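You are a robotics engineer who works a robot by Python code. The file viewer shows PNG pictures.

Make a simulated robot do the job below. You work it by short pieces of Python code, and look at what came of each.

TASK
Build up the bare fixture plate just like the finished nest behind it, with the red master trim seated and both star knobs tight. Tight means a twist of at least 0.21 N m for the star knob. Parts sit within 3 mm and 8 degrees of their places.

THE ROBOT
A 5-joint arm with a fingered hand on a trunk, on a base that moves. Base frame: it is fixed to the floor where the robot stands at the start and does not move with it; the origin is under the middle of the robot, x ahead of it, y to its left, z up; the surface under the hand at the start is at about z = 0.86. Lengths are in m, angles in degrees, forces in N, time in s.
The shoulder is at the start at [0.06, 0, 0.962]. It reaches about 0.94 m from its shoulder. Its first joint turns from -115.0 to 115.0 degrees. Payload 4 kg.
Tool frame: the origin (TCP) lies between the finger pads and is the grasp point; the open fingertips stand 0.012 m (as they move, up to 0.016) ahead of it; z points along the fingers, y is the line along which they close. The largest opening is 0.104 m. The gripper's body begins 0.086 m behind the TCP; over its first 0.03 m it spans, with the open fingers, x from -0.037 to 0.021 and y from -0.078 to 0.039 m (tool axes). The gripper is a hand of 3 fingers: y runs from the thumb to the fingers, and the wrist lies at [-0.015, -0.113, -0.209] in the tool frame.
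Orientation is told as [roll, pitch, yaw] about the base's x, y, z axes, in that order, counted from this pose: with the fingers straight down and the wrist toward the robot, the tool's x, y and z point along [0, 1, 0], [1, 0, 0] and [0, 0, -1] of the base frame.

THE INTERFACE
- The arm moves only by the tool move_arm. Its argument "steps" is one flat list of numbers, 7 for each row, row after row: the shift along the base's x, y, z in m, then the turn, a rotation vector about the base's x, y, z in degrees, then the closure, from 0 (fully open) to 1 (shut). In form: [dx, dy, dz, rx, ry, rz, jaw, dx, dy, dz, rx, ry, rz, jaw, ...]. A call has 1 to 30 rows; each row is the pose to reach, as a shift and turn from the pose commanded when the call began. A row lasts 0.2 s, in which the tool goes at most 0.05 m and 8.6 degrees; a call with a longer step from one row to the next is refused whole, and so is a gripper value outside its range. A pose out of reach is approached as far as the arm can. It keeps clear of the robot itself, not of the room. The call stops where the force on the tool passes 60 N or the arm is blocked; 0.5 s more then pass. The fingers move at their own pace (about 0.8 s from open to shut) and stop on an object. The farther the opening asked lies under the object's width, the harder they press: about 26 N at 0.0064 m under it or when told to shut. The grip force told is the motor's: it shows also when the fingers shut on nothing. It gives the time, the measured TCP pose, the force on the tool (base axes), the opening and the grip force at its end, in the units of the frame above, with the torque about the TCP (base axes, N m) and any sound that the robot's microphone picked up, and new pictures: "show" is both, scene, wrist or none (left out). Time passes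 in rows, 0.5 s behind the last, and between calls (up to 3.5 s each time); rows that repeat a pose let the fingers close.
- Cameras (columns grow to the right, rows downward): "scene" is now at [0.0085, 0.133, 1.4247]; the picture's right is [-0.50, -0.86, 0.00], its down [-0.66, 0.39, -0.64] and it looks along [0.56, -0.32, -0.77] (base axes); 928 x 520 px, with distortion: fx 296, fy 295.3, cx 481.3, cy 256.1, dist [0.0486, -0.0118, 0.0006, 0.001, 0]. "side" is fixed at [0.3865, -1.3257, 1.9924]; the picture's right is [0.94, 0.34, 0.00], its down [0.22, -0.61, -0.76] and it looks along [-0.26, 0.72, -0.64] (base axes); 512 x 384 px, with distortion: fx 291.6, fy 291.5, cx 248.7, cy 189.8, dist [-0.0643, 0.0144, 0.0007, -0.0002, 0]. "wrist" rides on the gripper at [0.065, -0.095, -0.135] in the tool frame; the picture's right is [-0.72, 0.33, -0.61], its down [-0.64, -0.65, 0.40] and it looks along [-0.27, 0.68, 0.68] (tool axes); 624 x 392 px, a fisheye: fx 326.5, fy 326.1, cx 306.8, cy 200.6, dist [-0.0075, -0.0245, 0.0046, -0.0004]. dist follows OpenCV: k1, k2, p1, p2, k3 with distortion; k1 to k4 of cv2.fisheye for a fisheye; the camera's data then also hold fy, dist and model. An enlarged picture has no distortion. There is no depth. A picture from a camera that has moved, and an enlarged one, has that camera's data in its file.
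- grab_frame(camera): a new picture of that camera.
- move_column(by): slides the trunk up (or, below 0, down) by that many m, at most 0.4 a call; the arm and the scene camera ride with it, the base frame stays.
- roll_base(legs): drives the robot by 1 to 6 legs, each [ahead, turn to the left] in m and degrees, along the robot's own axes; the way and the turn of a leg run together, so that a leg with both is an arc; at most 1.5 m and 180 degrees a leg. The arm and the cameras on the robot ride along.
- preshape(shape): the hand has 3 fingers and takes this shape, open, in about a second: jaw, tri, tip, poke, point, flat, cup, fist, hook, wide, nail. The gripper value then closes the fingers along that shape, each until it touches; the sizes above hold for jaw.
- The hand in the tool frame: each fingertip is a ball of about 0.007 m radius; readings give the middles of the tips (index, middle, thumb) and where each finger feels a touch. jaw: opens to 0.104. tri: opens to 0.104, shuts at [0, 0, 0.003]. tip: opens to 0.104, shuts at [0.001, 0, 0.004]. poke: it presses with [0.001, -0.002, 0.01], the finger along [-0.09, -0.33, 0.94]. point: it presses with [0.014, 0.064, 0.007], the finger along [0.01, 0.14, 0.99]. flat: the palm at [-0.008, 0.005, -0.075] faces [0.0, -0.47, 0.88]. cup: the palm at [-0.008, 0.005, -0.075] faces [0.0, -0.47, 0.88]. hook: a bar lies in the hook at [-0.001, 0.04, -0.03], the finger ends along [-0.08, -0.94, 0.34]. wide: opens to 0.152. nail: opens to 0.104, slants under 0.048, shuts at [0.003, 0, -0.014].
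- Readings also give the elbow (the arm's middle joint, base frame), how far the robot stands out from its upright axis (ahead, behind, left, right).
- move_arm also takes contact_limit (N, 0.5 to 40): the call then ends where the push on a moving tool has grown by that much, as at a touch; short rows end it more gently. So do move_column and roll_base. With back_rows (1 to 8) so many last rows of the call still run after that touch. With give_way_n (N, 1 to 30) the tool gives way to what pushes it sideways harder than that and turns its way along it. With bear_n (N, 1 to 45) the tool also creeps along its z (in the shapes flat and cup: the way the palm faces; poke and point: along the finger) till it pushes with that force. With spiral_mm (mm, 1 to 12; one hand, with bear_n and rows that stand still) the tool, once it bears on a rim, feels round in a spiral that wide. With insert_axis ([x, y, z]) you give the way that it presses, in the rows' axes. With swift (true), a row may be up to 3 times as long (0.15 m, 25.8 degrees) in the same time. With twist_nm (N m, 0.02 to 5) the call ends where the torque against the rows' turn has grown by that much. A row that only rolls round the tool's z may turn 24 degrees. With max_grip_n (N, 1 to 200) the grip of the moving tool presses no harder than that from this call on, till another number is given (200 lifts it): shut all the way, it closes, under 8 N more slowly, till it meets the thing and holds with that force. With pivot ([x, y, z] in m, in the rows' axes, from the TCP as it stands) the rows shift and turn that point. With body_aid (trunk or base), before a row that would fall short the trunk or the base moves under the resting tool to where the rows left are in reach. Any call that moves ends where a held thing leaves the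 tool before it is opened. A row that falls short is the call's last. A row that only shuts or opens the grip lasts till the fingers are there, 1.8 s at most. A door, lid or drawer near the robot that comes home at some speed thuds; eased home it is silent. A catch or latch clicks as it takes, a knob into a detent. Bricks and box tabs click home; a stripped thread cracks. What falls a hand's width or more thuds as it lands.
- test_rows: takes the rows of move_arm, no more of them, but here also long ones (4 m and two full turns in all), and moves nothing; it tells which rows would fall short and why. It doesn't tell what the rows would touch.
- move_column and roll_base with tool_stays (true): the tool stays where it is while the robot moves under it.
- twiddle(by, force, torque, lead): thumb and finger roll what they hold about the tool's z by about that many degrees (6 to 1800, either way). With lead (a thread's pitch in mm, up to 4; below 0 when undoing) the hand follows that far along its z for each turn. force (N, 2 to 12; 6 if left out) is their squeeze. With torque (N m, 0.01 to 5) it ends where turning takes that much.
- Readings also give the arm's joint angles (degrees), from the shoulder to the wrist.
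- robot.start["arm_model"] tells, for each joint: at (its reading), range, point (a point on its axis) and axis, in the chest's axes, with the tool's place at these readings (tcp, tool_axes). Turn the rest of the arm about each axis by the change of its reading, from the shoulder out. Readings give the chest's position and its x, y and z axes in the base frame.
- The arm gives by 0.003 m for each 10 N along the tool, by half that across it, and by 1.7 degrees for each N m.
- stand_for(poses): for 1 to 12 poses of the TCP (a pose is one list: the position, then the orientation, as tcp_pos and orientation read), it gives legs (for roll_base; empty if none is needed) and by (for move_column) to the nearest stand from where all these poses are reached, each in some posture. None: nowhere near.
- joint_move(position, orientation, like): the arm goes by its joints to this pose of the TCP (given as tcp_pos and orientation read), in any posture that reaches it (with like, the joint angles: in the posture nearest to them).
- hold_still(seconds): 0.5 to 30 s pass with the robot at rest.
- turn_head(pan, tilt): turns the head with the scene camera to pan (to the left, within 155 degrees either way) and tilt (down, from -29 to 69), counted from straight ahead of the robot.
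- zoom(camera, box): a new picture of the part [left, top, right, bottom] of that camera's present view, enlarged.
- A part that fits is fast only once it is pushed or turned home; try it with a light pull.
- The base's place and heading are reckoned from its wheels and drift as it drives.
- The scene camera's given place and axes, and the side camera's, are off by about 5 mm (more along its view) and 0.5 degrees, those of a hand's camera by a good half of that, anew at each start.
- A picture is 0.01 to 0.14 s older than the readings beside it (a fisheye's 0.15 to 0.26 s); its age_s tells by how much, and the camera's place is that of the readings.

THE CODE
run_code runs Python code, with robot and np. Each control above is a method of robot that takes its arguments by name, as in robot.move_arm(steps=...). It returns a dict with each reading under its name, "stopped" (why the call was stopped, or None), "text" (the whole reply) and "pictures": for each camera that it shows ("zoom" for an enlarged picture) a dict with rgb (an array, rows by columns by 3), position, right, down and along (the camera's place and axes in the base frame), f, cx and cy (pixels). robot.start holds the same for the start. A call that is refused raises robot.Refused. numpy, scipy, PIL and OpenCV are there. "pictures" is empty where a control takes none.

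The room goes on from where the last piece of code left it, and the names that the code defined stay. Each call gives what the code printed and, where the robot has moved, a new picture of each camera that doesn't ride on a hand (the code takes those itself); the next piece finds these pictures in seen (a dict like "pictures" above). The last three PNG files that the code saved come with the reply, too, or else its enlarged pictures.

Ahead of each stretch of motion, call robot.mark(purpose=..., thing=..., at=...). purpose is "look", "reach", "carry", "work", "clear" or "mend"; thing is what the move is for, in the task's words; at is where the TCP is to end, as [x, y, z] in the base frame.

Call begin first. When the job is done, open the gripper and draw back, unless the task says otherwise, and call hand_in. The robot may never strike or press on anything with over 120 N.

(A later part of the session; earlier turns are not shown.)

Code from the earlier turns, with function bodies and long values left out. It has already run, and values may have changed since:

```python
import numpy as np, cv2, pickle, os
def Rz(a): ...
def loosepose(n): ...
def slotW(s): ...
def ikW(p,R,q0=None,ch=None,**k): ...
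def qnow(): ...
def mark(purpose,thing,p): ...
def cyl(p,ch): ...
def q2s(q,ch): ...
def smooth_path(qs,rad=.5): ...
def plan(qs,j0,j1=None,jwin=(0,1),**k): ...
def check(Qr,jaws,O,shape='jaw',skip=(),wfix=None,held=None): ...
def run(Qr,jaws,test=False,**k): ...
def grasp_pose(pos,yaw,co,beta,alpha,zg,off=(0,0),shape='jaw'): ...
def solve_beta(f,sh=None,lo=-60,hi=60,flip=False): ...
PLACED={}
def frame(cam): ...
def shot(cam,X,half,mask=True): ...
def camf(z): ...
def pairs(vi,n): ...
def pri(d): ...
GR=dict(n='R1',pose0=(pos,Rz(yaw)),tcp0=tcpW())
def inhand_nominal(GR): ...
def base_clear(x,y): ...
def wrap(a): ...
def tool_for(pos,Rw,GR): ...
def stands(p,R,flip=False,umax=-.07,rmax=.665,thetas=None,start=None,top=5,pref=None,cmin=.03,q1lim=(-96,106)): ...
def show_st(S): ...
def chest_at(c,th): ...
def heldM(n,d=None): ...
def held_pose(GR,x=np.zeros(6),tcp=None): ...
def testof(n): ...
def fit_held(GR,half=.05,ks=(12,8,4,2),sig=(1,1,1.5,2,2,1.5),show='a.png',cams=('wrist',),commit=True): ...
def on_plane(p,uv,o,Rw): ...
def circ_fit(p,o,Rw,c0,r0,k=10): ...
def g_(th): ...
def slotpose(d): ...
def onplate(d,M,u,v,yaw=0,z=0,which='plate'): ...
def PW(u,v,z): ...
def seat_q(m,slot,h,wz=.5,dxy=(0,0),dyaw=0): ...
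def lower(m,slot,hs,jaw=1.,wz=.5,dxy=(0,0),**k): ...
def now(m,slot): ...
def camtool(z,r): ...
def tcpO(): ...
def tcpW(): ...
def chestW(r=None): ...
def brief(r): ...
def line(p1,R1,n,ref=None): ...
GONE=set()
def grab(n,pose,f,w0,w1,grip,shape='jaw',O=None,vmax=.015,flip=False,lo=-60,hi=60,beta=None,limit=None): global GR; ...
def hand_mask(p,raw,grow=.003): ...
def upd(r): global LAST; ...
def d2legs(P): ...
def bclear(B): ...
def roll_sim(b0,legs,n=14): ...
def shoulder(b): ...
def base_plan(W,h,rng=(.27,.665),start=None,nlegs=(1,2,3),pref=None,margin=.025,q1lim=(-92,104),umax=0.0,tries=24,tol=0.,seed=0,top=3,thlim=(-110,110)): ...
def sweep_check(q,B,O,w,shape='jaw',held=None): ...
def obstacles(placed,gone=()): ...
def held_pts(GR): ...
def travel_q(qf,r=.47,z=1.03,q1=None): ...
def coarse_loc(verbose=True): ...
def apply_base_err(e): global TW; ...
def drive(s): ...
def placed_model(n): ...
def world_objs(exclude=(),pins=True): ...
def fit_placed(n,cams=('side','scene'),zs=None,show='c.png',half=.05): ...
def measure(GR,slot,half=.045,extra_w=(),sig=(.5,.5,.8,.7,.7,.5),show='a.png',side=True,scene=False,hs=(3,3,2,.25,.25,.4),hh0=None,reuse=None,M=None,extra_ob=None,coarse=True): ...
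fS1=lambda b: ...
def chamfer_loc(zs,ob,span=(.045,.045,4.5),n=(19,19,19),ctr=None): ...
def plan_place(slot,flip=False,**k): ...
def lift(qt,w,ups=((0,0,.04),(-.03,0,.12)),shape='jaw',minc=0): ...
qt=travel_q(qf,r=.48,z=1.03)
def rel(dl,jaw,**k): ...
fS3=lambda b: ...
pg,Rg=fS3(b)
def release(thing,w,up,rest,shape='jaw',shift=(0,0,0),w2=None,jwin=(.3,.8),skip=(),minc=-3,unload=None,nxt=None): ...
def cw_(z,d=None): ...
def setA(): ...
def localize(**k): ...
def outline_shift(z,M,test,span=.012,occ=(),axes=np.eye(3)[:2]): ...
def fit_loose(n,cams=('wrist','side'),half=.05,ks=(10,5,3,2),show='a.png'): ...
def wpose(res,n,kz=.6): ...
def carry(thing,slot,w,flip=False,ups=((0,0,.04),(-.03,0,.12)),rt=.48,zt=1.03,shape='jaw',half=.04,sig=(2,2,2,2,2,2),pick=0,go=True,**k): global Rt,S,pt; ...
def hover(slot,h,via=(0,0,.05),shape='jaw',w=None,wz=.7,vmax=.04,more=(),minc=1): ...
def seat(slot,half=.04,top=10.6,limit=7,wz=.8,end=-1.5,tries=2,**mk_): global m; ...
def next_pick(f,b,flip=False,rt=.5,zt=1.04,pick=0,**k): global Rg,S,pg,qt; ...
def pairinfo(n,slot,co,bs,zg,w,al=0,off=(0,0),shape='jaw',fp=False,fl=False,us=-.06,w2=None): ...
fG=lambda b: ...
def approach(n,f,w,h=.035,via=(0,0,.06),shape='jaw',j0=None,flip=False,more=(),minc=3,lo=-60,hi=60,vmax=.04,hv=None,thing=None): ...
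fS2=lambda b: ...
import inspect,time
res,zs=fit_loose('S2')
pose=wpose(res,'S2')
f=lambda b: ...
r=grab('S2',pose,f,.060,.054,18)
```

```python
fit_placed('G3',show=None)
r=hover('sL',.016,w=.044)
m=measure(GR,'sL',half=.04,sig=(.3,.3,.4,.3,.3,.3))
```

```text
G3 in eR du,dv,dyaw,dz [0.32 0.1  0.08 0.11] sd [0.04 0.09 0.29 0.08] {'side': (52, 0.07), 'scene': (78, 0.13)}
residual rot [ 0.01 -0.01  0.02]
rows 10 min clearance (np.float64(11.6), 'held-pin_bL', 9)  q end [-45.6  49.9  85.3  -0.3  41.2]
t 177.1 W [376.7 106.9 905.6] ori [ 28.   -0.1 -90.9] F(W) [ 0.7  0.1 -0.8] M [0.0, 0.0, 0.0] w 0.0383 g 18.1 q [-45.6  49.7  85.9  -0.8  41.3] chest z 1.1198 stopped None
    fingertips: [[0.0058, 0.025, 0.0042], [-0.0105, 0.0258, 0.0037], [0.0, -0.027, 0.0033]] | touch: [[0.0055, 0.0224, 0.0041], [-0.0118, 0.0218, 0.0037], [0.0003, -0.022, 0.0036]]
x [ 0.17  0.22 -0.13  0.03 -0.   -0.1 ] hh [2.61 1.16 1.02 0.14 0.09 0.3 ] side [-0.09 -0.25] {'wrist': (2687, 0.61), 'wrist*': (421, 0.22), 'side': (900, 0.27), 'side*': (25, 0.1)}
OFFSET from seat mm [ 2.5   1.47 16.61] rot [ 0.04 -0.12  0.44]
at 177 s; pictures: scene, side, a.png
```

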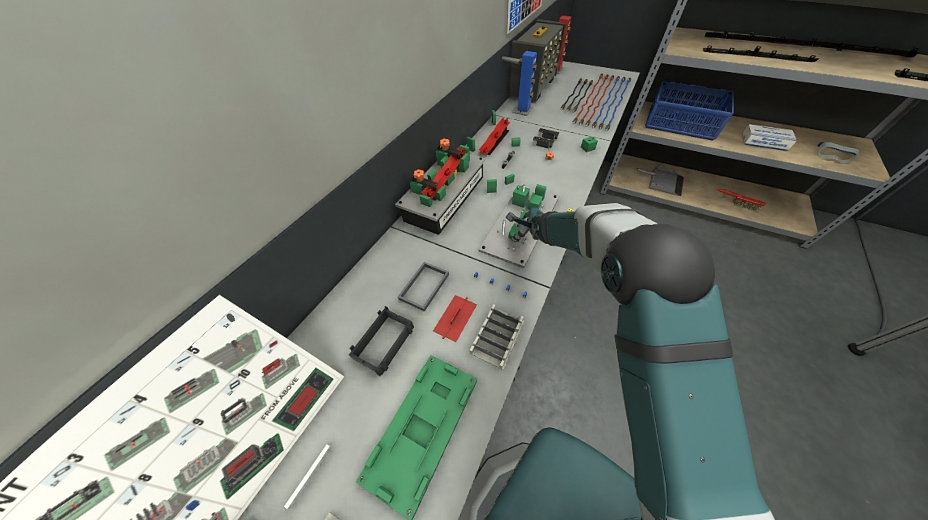

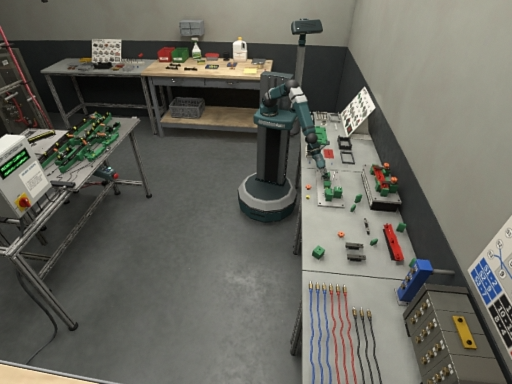

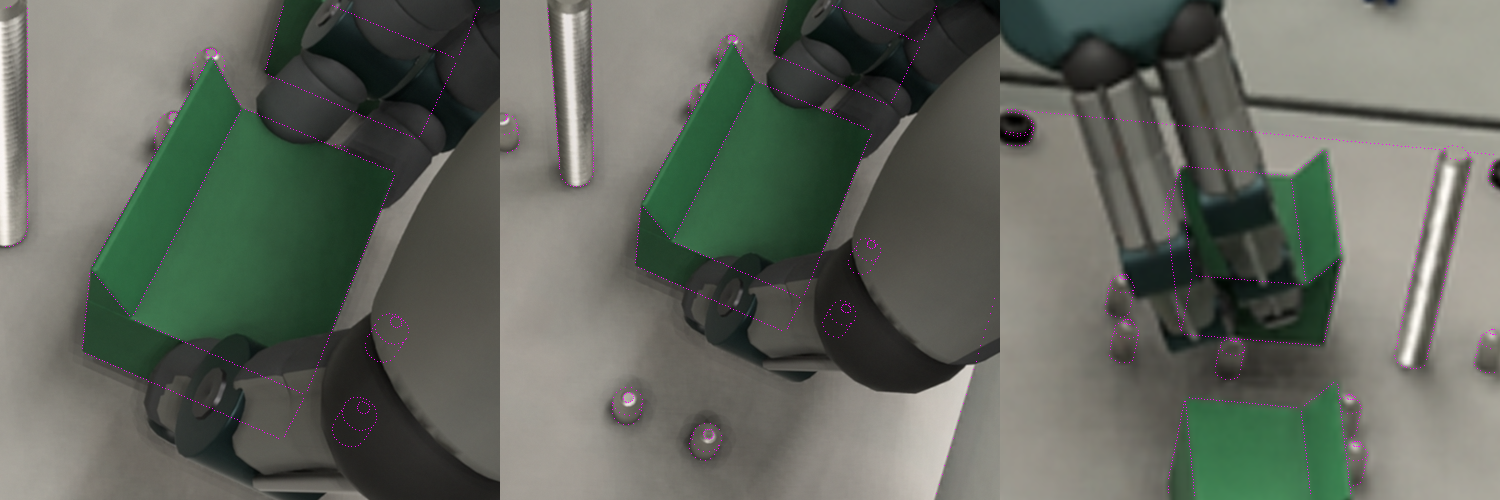

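```python
ok=seat('sL'); print(ok)
```

```text
x [ 0.   -0.01 -0.01  0.   -0.01 -0.02] hh [2.61 1.15 1.01 0.14 0.09 0.3 ] side [-0.09 -0.25] {'wrist': (2687, 0.62), 'wrist*': (419, 0.2), 'side': (899, 0.27), 'side*': (25, 0.1)}
OFFSET from seat mm [ 2.5   1.47 16.61] rot [ 0.04 -0.11  0.46]
residual rot [ 0.04 -0.07  0.13] q [-45.3  51.9  85.3  -2.4  41.3]
t 179.2 W [375.  105.2 889.9] ori [ 27.8  -0.1 -90.9] F(W) [-0.   1.  -0.2] M [0.03, 0.01, 0.0] w 0.0382 g 17.8 q [-45.4  51.6  85.3  -2.1  41.1] chest z 1.1198 stopped None
    fingertips: [[0.0058, 0.025, 0.0042], [-0.011, 0.0259, 0.0024], [-0.0007, -0.0272, 0.0028]] | touch: [[0.0054, 0.0212, 0.0038], [-0.011, 0.0225, 0.0032], [-0.0009, -0.0233, 0.0025]]
by readings: offset [ 0.73 -0.17  0.9 ] rot [0.09 0.07 0.38]
x [-0.03 -0.51 -0.37  0.17 -0.71 -0.05] hh [ 2.43  0.7   1.78 -0.01 -0.02  0.27] side [-0.07 -0.27] {'wrist': (2889, 0.7), 'wrist*': (417, 0.22), 'side': (890, 0.28), 'side*': (19, 0.47)}
OFFSET from seat mm [ 0.18 -0.11  1.94] rot [0.07 0.66 0.47]
True
at 179 s; pictures: scene, side, a.png
```

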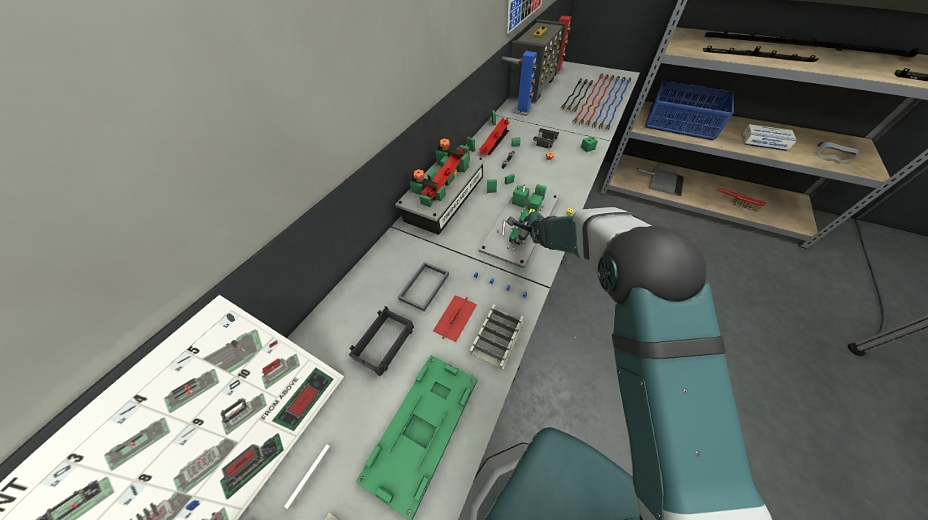

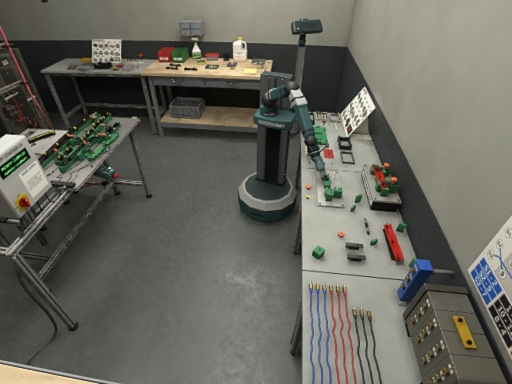

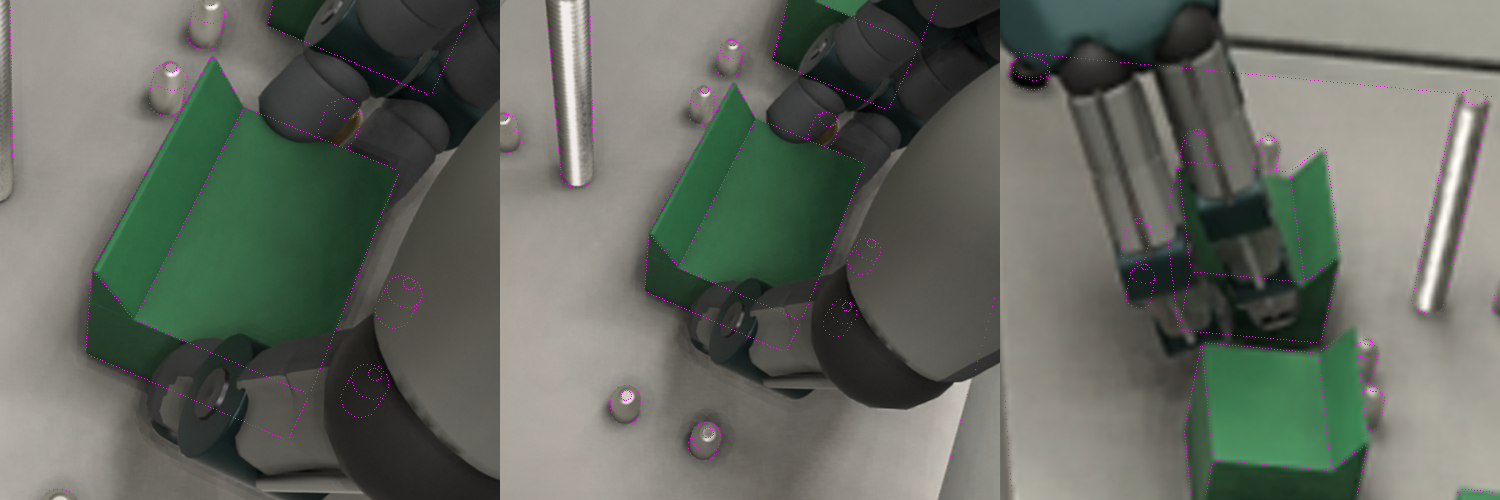

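```python
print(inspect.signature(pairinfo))
PLACED['S2']='sL'
pairinfo('G1','fR',0,(-30,-25,-20,-15,-10),.044,.020)
```

```text
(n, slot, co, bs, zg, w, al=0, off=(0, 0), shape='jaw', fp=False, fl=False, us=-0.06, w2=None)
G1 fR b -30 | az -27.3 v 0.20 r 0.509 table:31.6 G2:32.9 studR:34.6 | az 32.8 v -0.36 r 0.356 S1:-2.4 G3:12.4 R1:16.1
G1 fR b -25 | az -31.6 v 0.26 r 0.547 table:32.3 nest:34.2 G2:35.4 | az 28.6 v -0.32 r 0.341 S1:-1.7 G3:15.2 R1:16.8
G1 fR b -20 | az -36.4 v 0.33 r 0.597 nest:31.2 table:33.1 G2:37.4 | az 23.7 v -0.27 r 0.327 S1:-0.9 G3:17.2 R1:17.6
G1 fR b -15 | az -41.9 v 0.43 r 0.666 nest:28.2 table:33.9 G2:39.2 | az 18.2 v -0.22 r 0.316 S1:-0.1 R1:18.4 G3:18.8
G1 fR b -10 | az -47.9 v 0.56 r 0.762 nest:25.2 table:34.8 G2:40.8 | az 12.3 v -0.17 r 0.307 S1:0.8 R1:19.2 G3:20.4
at 179 s; pictures: none, as the robot has not moved
```

```python
print(heldM('G1')[0].round(4))
fG=lambda b:grasp_pose(*loosepose('G1'),0,b,0,.044)
s=next_pick(fG,-20,rng=(.4,.655),nlegs=(1,2,3),margin=.015,umax=0.,q1lim=(-88,100),pref=lambda b,r:.3*abs(b[2]+90))
```

```text
[[-0.0068 -0.0169  0.    ]
 [ 0.0068 -0.0169  0.    ]
 [ 0.0068 -0.0169  0.0457]
 [ 0.0032 -0.0169  0.0516]
 [-0.0068 -0.0169  0.0516]
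 [-0.0068  0.0169  0.    ]
 [ 0.0068  0.0169  0.    ]
 [ 0.0068  0.0169  0.0457]
 [ 0.0032  0.0169  0.0516]
 [-0.0068  0.0169  0.0516]]
0 cost 0.62 legs [[0.345, 0.313]] end [  -0.091    0.426 -104.395] r 0.654 q1 -68 clear 0.049
1 cost 0.74 legs [[0.245, 0.124], [0.1, 0.627]] end [  -0.091    0.425 -103.957] r 0.654 q1 -68 clear 0.049
2 cost 0.86 legs [[0.141, 0.101], [0.121, 0.346], [0.084, 0.656]] end [  -0.09     0.425 -103.605] r 0.653 q1 -67 clear 0.049
pick q [-68.   64.7  52.9  21.1  31.2]
sweep clearance (np.float64(111.1), 'studL') tcp u 0.31..0.39 v 0.10..0.40 z 1.040
at 179 s; pictures: none, as the robot has not moved
```

```python
s=next_pick(fG,-21,rng=(.4,.63),nlegs=(1,2),margin=.015,umax=0.,q1lim=(-88,100),pref=lambda b,r:.3*abs(b[2]+90))
r=release('low support block',.049,(0,0,.045),[qt],w2=.034,jwin=(.4,.9),skip=('S2',))
print(r['text'][-300:])
fit_placed('S2')
```

```text
0 cost 0.64 legs [[0.368, 4.088]] end [  -0.085    0.401 -100.62 ] r 0.630 q1 -65 clear 0.036
1 cost 0.77 legs [[0.161, 2.032], [0.207, 1.778]] end [  -0.084    0.401 -100.898] r 0.630 q1 -65 clear 0.035
pick q [-65.2  59.7  63.1  15.4  32.5]
sweep clearance (np.float64(107.3), 'studL') tcp u 0.33..0.38 v 0.08..0.39 z 1.040
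rows 11 min clearance (np.float64(25.4), 'S3', 0)  q end [-65.2   7.1 127.4   3.7  32.5]
t 182.9 W [ 381.7  409.5 1036.9] ori [ 21.   -0.1 -65.1] F(W) [-0.2  0.8  0.3] M [-0.02, 0.0, -0.01] w 0.0307 g 0.1 q [-65.    6.9 128.2   3.1  32.5] chest z 1.1198 stopped None
    fingertips: [[0.0062, 0.0222, 0.0029], [-0.0103, 0.024, 0.0041], [0.0, -0.0245, 0.0032]]
: [0.0, 0.0]
trunk travel left (down, up): [-0.633, 0.357]
robot x, y, heading: [-0.2226, 0.7183, -89.0]
stands out: [0.307, 0.286, 0.498, 0.326]
chest position: [-0.2206, 0.7165, 1.1198]
chest axes: [[0.0137, -0.9999, 0.0], [0.9999, 0.0137, -0.0002], [0.0002, 0.0, 1.0]]
head pan, tilt: [40.1, 52.1]
S2 in sL du,dv,dyaw,dz [ 0.31 -0.    0.13  0.33] sd [0.04 0.1  0.1  0.12] {'side': (47, 0.12), 'scene': (144, 0.15)}
at 183 s; pictures: scene, side, c.png
```

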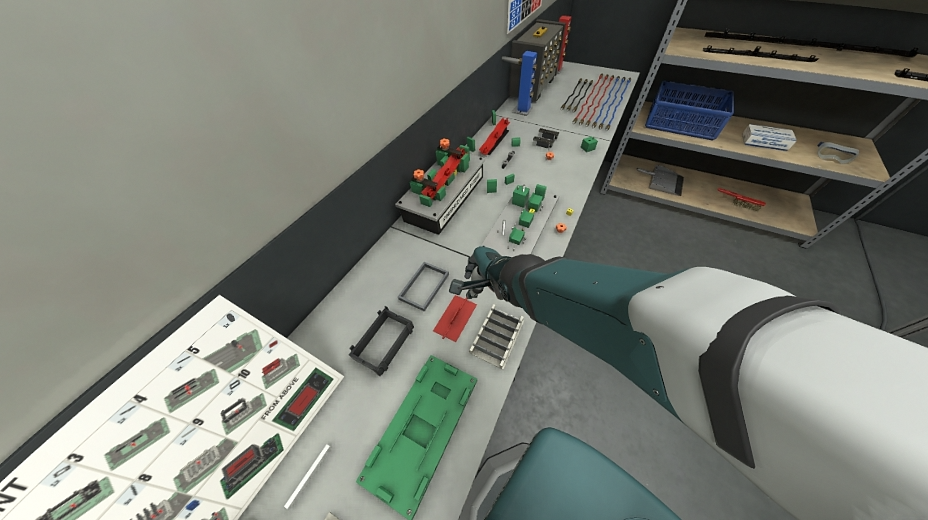

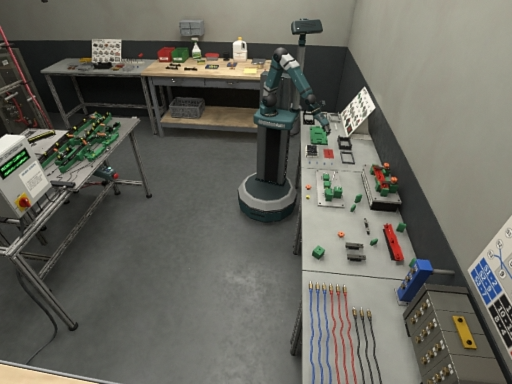

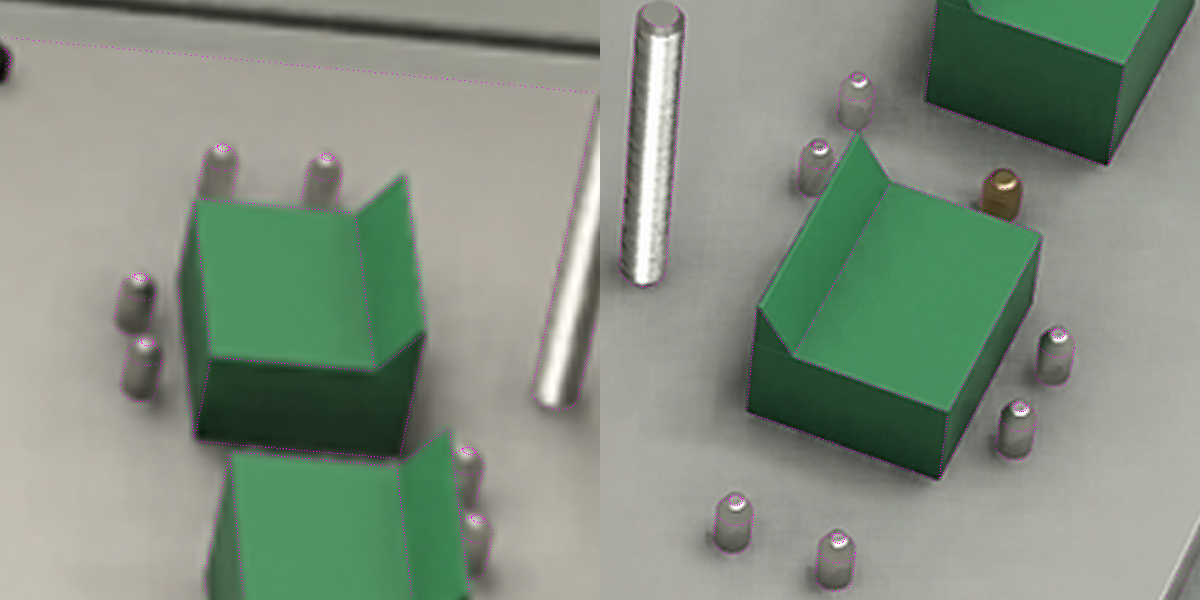

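```python
mark('reach','tall front guide',pg)
r=drive(s); localize()
r=approach('G1',fG,.034,h=.03,via=(-.02,.02,.06))
res,zs=fit_loose('G1')
```

```text
t 185.3 stopped None planned [  -0.085    0.401 -100.62 ] odo [  -0.082    0.416 -100.422]
base [  -0.082    0.412 -100.346] odometry error [-0.2  -4.01  0.08] chamfer 0.49 n 2238 med 0.32
rows 11 min clearance (np.float64(20.7), 'G1', 10)  q end [-64.4  57.7  61.3  19.5  31.5]
beta -20.3 q [-64.4  60.5  61.2  16.9  31.5] at grasp [(np.float64(29.6), 'nest'), (np.float64(33.1), 'table'), (np.float64(35.8), 'G2'), (np.float64(52.0), 'studR')]
t 188.0 W [551.5 -79.  939. ] ori [ 20.4   0.1 -60.8] F(W) [ 0.6  0.4 -0.5] M [-0.01, -0.03, -0.01] w 0.0311 g 0.0 q [-64.5  57.8  61.1  19.6  31.6] chest z 1.1192 stopped None
    fingertips: [[0.0068, 0.0235, 0.0049], [-0.0103, 0.024, 0.0041], [0.0, -0.0245, 0.0032]]
wrist [549.19 -78.97 -61.33   1.65] delta [-1.79 -0.54 -0.49] {(0, 'G1'): (126, 0.11)}
side [551.07 -78.66 -60.85   0.  ] delta [ 0.1  -0.22 -0.01] {(0, 'G1'): (41, 0.07)}
at 188 s; pictures: scene, side, b.png, a.png
```

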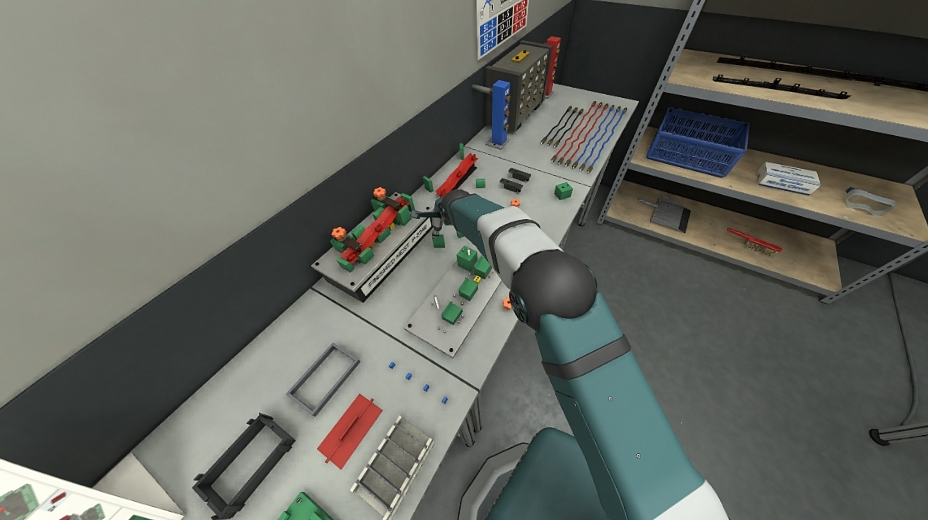

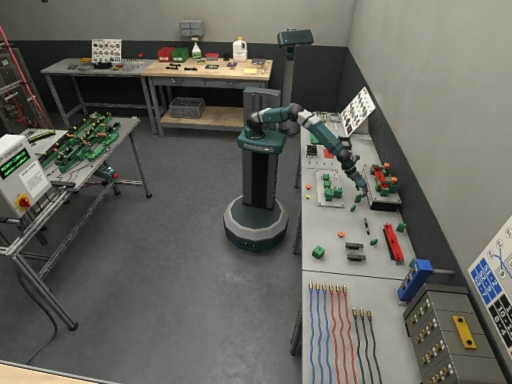

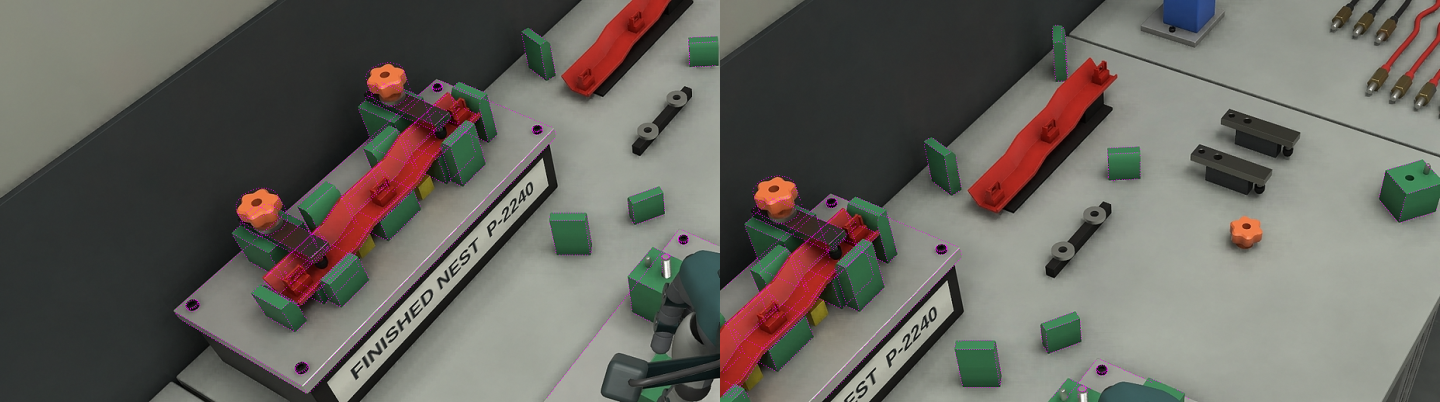

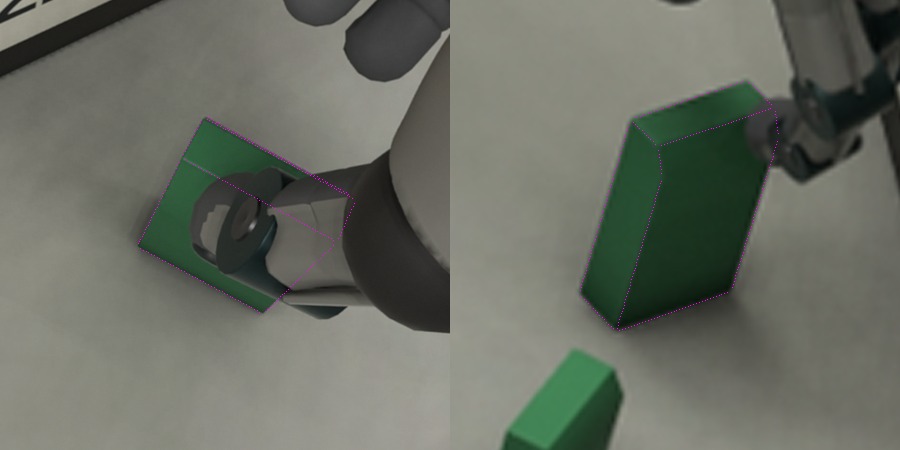

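```python
pose=wpose(res,'G1')
def tips_in(pose,pg,Rg,w):
    T=np.array([[.006,w/2+.007,.0038],[-.0105,w/2+.007,.0038],[0,-w/2-.007,.0033]])
    return ((pg+T@Rg.T-pose[0])@Rz(pose[1])*1e3).round(1)
for zg in (.043,.044,.045):
    f=lambda b:grasp_pose(*pose,0,b,0,zg); b=solve_beta(f); print(zg,b,tips_in(pose,*f(b),.0136).tolist())
```

```text
0.043 -20.64674586101473 [[13.8, 6.7, 45.2], [13.8, -8.8, 39.4], [-13.8, 0.9, 43.5]]
0.044 -20.64674586101473 [[13.8, 6.7, 46.2], [13.8, -8.8, 40.4], [-13.8, 0.9, 44.5]]
0.045 -20.64674586101473 [[13.8, 6.7, 47.2], [13.8, -8.8, 41.4], [-13.8, 0.9, 45.5]]
at 188 s; pictures: none, as the robot has not moved
```

```python
f=lambda b:grasp_pose(*pose,0,b,0,.0436)
r=grab('G1',pose,f,.034,.024,14)
```

```text
beta -20.6 q [-64.4  60.   62.1  16.3  32.1] [ 0. -0.  0.]
t 190.5 W [549.8 -80.  907.7] ori [ 20.7   0.1 -61.3] F(W) [0.4 0.6 0.1] M [-0.01, -0.03, -0.03] w 0.0097 g 14.1 q [-64.4  60.2  62.   16.2  32.2] chest z 1.1192 stopped None
    fingertips: [[0.0064, 0.0116, 0.004], [-0.011, 0.012, 0.0038], [-0.0005, -0.012, 0.004]] | touch: [[0.0061, 0.0067, 0.0047], [-0.0112, 0.007, 0.0029], [0.0004, -0.0073, 0.0031]]
err [ 0.83 -0.92 -1.47] [ 0.07 -0.01  0.01]
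at 191 s; pictures: scene, side
```

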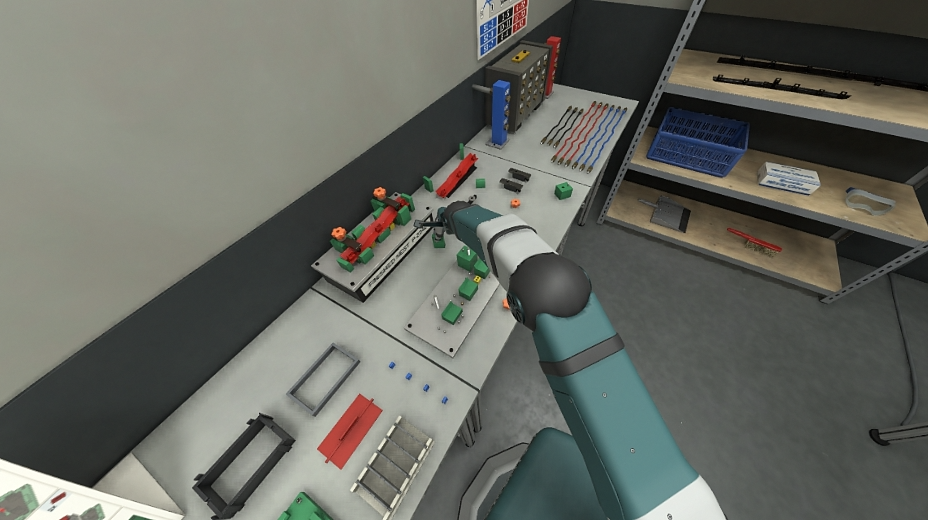

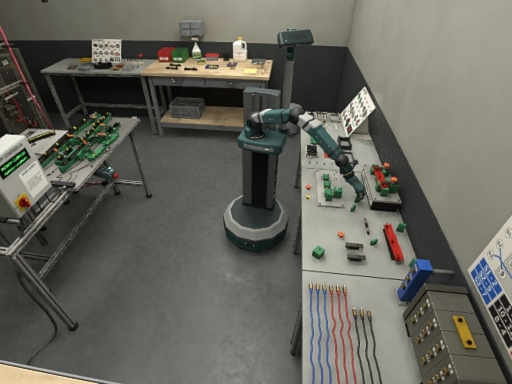

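```python
S,pt,Rt=plan_place('fR',rng=(.3,.6),pref=lambda b,r:.2*abs(b[2]+80),nlegs=(1,2,3),margin=.015,umax=0.,q1lim=(-88,100))
```

```text
0 cost 1.29 legs [[0.409, 12.589], [0.223, 24.513]] end [ -0.059  -0.21  -63.561] r 0.300 q1 -88 clear 0.023
1 cost 1.41 legs [[0.302, 8.544], [0.2, 12.972], [0.13, 15.587]] end [ -0.059  -0.21  -63.561] r 0.300 q1 -88 clear 0.023
2 cost 1.46 legs [[0.112, -9.16], [0.535, 50.425]] end [ -0.063  -0.212 -59.399] r 0.300 q1 -84 clear 0.025
at 191 s; pictures: none, as the robot has not moved
```

```python
carry('tall front guide','fR',.014,rng=(.35,.6),pref=lambda b,r:.2*abs(b[2]+80),nlegs=(1,2),margin=.02,umax=0.,q1lim=(-90,100),rt=.42,ups=((0,0,.04),(-.04,.03,.12)))
```

```text
0 cost 1.32 legs [[0.413, 4.934], [0.239, 30.168]] end [ -0.102  -0.23  -65.561] r 0.350 q1 -90 clear 0.023
1 cost 3.77 legs [[0.038, 157.166], [-0.898, 34.526]] end [-0.304 -0.448 91.028] r 0.600 q1 67 clear 0.021
final q [-90.   23.3 132.1 -17.   32.1]
sweep clearance (np.float64(73.4), 'held-leftstuff') tcp u 0.27..0.32 v -0.08..0.28 z 1.030
rows 15 min clearance (np.float64(40.1), 'nest', 0)  q end [-90.   -3.8 142.1   0.1  32.1]
t 194.9 W [ 323.1  309.5 1029.6] ori [ 20.8   0.  -35.3] F(W) [0.  0.1 0. ] M [-0.03, 0.01, 0.02] w 0.0079 g 14.2 q [-90.6  -3.9 142.5  -0.4  32.3] chest z 1.1192 stopped None
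    fingertips: [[0.0064, 0.0116, 0.004], [-0.011, 0.012, 0.0038], [0.0009, -0.0117, 0.0033]] | touch: [[0.006, 0.0071, 0.0043], [-0.011, 0.0074, 0.0046], [0.0016, -0.0074, 0.003]]
in-hand change [-0.16  1.24  0.54  3.8  -1.58 -0.29] [0.05 0.1  0.16 0.05 0.04 0.06] {(0, 'G1'): (175, 0.09)}
0 cost 1.31 legs [[0.412, 2.597], [0.231, 30.906]] end [ -0.12   -0.222 -67.161] r 0.350 q1 -90 clear 0.023
t 199.2 stopped None planned [ -0.12   -0.222 -67.161] odo [ -0.116  -0.221 -66.354]
    ['touch: [[0.0066, 0.0074, 0.0049], [-0.0104, 0.0064, 0.0032], [0.0013, -0.0075, 0.003]]']
base [ -0.117  -0.228 -67.181] odometry error [-0.64 -6.52 -0.83] chamfer 0.60 n 2222 med 0.32
at slot q [-91.   25.1 132.  -22.5  32.7] pos err 0.0 rot [0.35 0.15 0.33]
at 199 s; pictures: scene, side, a.png, b.png
```

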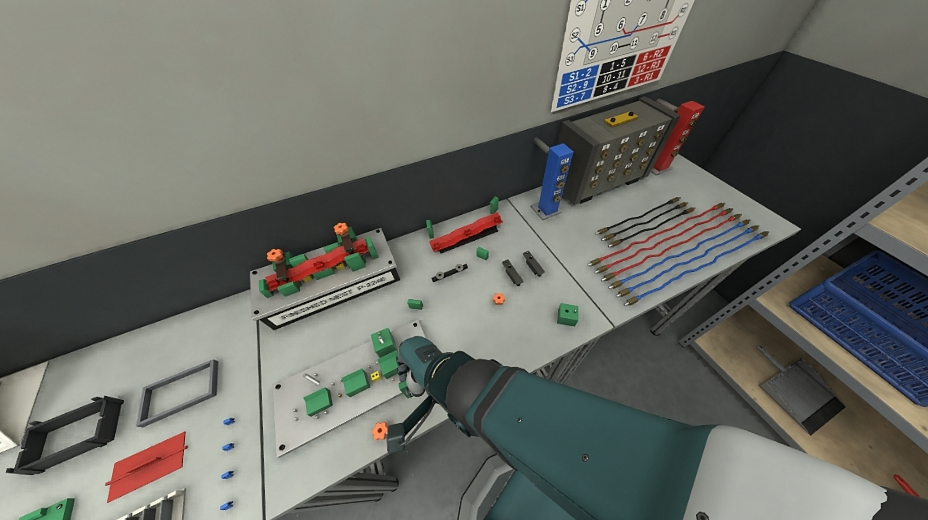

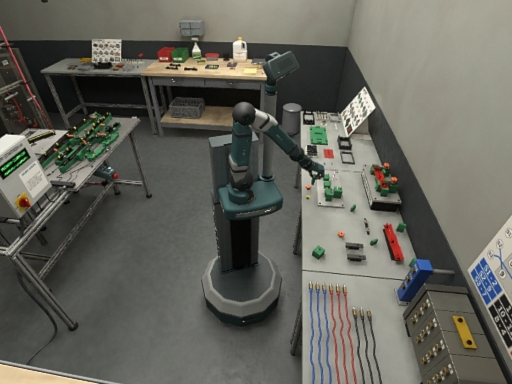

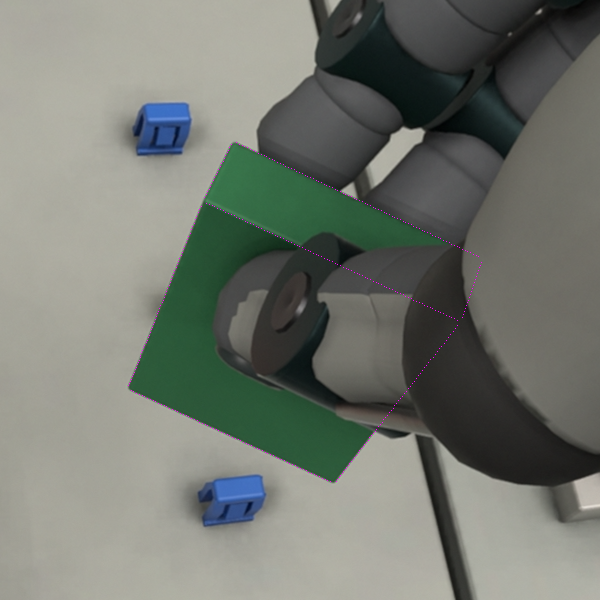

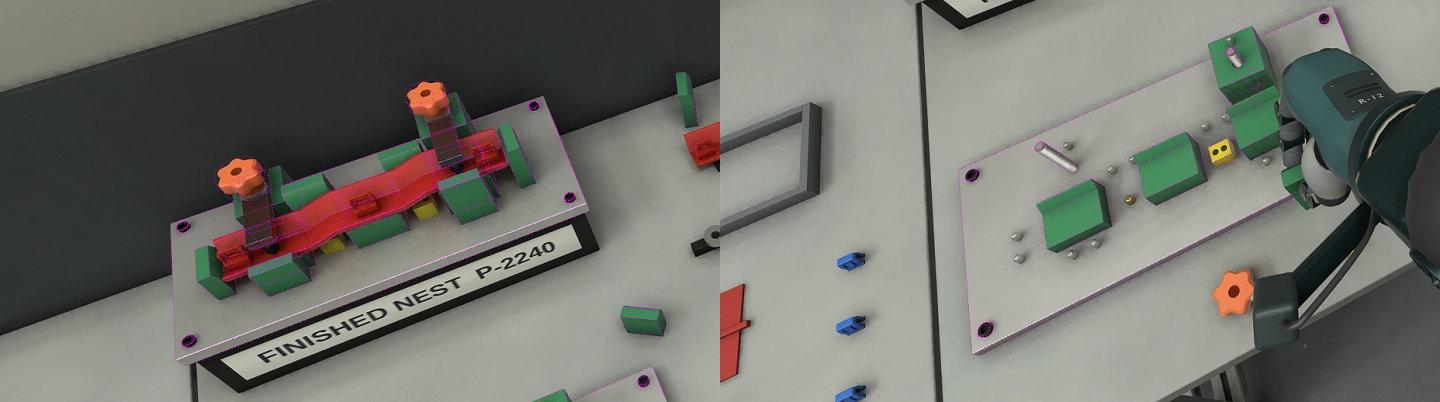

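```python
def hover(slot,h,via=(0,0,.05),shape='jaw',w=None,wz=.7,vmax=.04,more=(),minc=1,off=(0,0)):
    ps,ys=slotW(slot); pt,Rt=tool_for(ps,Rz(ys),GR); k=dict(tool=GR['t'],wrot=np.diag([1,1,wz]),q0=qnow()); o=np.array([off[0],off[1],h])
    qh,e,rr=ikW(pt+o,Rt,**k); qa=ikW(pt+o+np.array(via),Rt,**k)[0]; print('residual rot',rr.round(2))
    Qr,js=plan([*more,qa,qh],1.,vmax=vmax); c,lim=check(Qr,js,obstacles(PLACED,GONE),shape,wfix=w,held=held_pts(GR))
    assert c>minc and not lim
    Qr=np.vstack([Qr,qh,qh]); js=np.r_[js,1,1]
    r=run(Qr,js); return r
r=hover('fR',.017,via=(-.012,0,.05),w=.014,off=(-.005,0))
m=measure(GR,'fR',half=.04,sig=(.5,.5,.6,.6,.6,.4))
```

```text
residual rot [0.31 0.14 0.61]
rows 6 min clearance (np.float64(6.1), 'held-S1', 5)  q end [-91.2  21.8 132.9 -20.1  32.7]
t 201.0 W [349.  -52.6 935. ] ori [22.6 -3.3 -1.7] F(W) [ 0.6  0.3 -0.7] M [0.02, -0.04, -0.02] w 0.009 g 14.2 q [-91.2  21.8 133.1 -20.3  32.6] chest z 1.1205 stopped None
    fingertips: [[0.0057, 0.011, 0.0042], [-0.0104, 0.0111, 0.0032], [0.0009, -0.0117, 0.0033]] | touch: [[0.0049, 0.0073, 0.0054], [-0.0106, 0.0065, 0.0033], [0.0006, -0.0074, 0.0028]]
x [ 0.56 -0.09 -0.14  1.06 -0.09  1.12] hh [ 0.18  2.23  0.26 -0.01  0.29  0.29] side [-0.16 -0.3 ] {'wrist': (4120, 0.56), 'wrist*': (183, 0.46), 'side': (898, 0.27), 'side*': (41, 0.38)}
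OFFSET from seat mm [-6.68  3.39 16.36] rot [0.26 1.81 0.35]
at 201 s; pictures: scene, side, a.png
```

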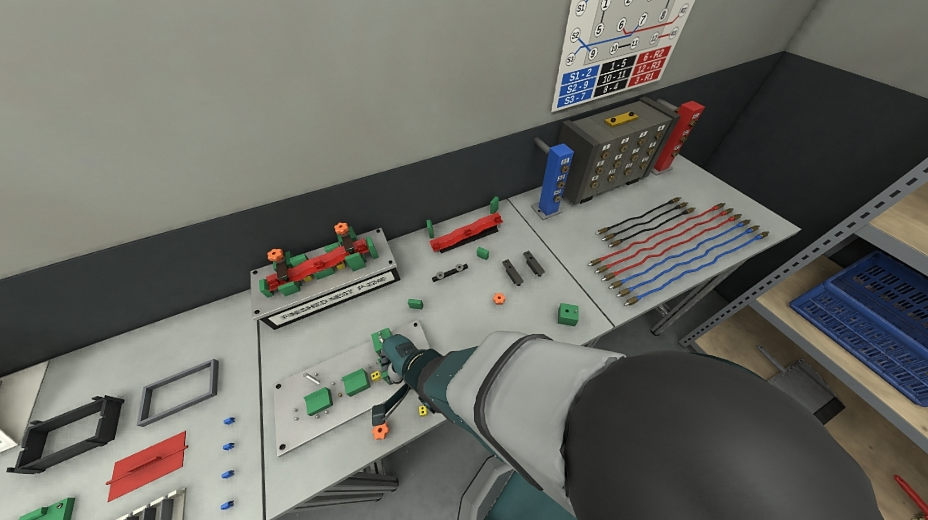

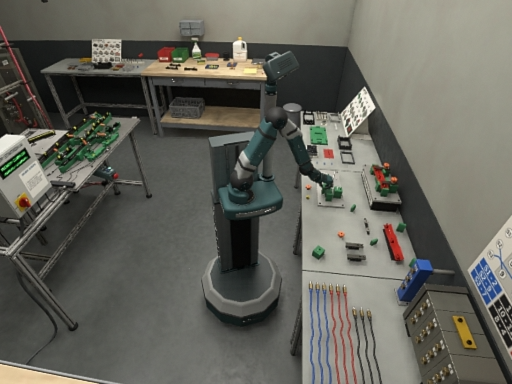

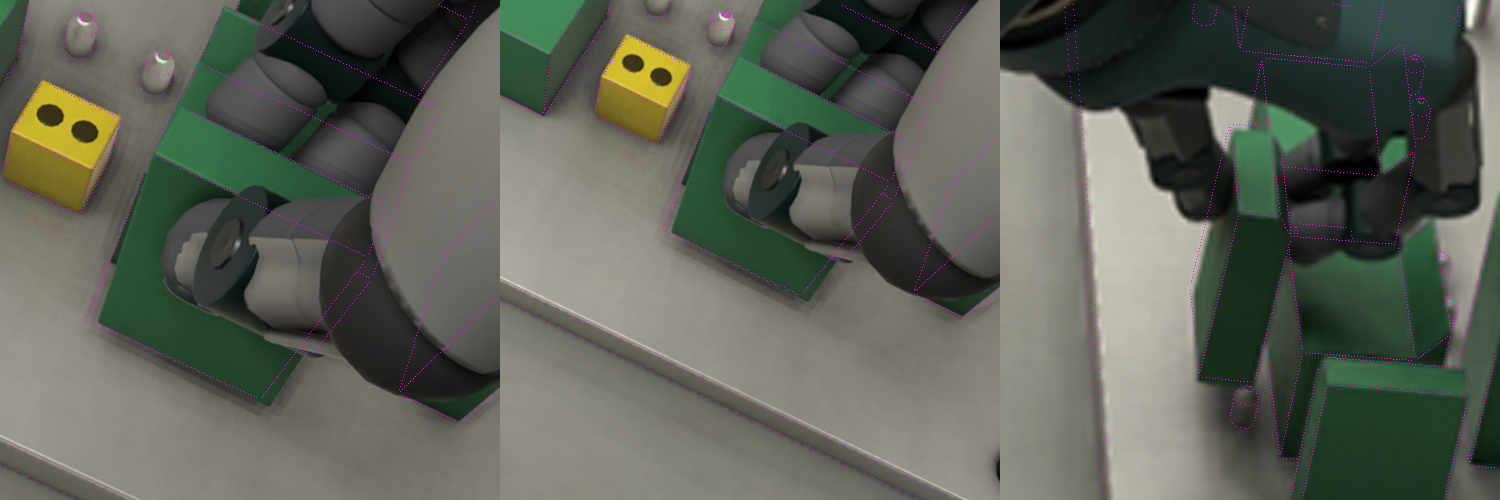

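```python
x=fit_held(GR,half=.04,ks=(20,12,8,4,2),sig=(2,2,2,4,4,3),show='b.png')
m=measure(GR,'fR',half=.04,sig=(.7,.7,.7,1,1,1))
```

```text
in-hand change [-0.49  0.42  0.58 -0.72 -2.75  2.46] [0.05 0.1  0.14 0.06 0.06 0.07] {(0, 'G1'): (182, 0.16)}
x [ 0.03 -0.05 -0.04 -0.   -0.09  0.04] hh [ 0.19  2.2   0.26 -0.    0.29  0.3 ] side [-0.16 -0.3 ] {'wrist': (4145, 0.56), 'wrist*': (234, 0.16), 'side': (900, 0.27), 'side*': (39, 0.16)}
OFFSET from seat mm [-6.58  1.06 15.73] rot [-2.38  2.18 -2.42]
at 201 s; pictures: b.png, a.png
```

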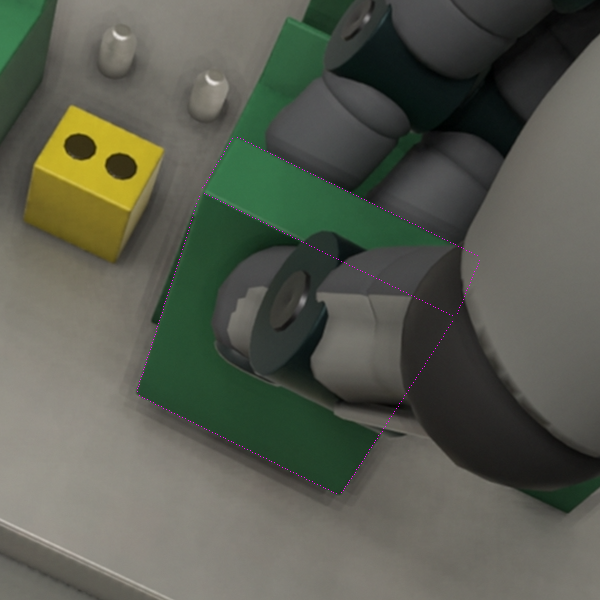

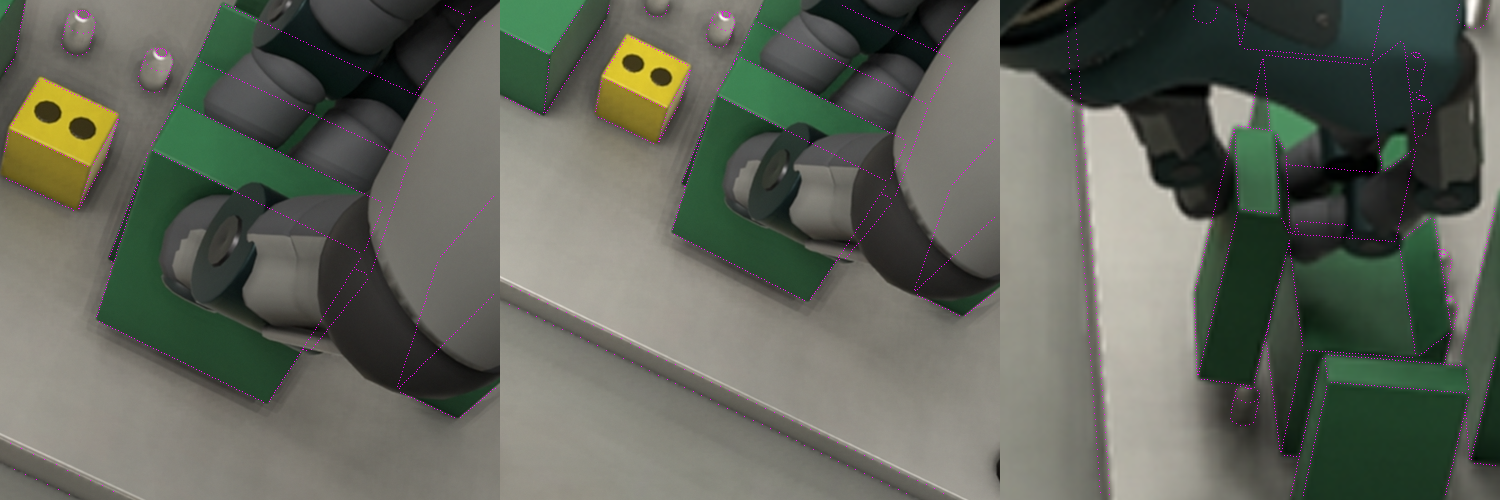

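```python
for wz in (.3,.8,1.5):
    o=seat_q(m,'fR',11,wz,(0,0)); print(wz,o[0].round(1),o[2].round(2))
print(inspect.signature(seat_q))
```

```text
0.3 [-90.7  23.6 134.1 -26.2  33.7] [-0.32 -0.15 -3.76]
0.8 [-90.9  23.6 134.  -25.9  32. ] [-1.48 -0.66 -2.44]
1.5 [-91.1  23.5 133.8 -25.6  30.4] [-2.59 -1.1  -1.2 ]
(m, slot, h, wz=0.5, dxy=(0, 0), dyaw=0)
at 201 s; pictures: none, as the robot has not moved
```

```python
r=lower(m,'fR',[14,11.5,11.3,10.6,9.1,7.1,4.5,2.5,1.5],wz=.9,contact_limit=5)
m=measure(GR,'fR',half=.04,sig=(1,1,1,2,2,2),hh0=m['d']['hh'])
```

```text
residual rot [-1.7  -0.75 -2.2 ] q [-90.9  25.2 133.8 -27.4  31.7]
t 204.0 W [353.5 -54.8 922.8] ori [23.4 -6.1 -1.7] F(W) [-0.8  0.5 -0.8] M [0.08, 0.02, 0.0] w 0.0081 g 14.4 q [-90.7  24.6 134.  -26.8  31.7] chest z 1.1205 stopped None
    fingertips: [[0.0057, 0.011, 0.0042], [-0.0114, 0.0119, 0.0039], [-0.0003, -0.0115, 0.0033]] | touch: [[0.0051, 0.007, 0.0059], [-0.0103, 0.0066, 0.0037], [0.0003, -0.0067, 0.0045]]
by readings: offset [ 0.31 -0.62  3.45] rot [-1.63 -0.69 -2.36]
x [-0.85  0.14  0.57  1.82  2.22 -1.9 ] hh [ 0.71  1.66  0.4  -0.09  0.35  0.24] side [-0.2 -0.3] {'wrist': (4253, 0.59), 'wrist*': (212, 0.15), 'side': (889, 0.29), 'side*': (46, 0.18)}
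OFFSET from seat mm [ 0.3  -0.16  2.73] rot [0.26 0.23 0.27]
at 204 s; pictures: scene, side, a.png
```

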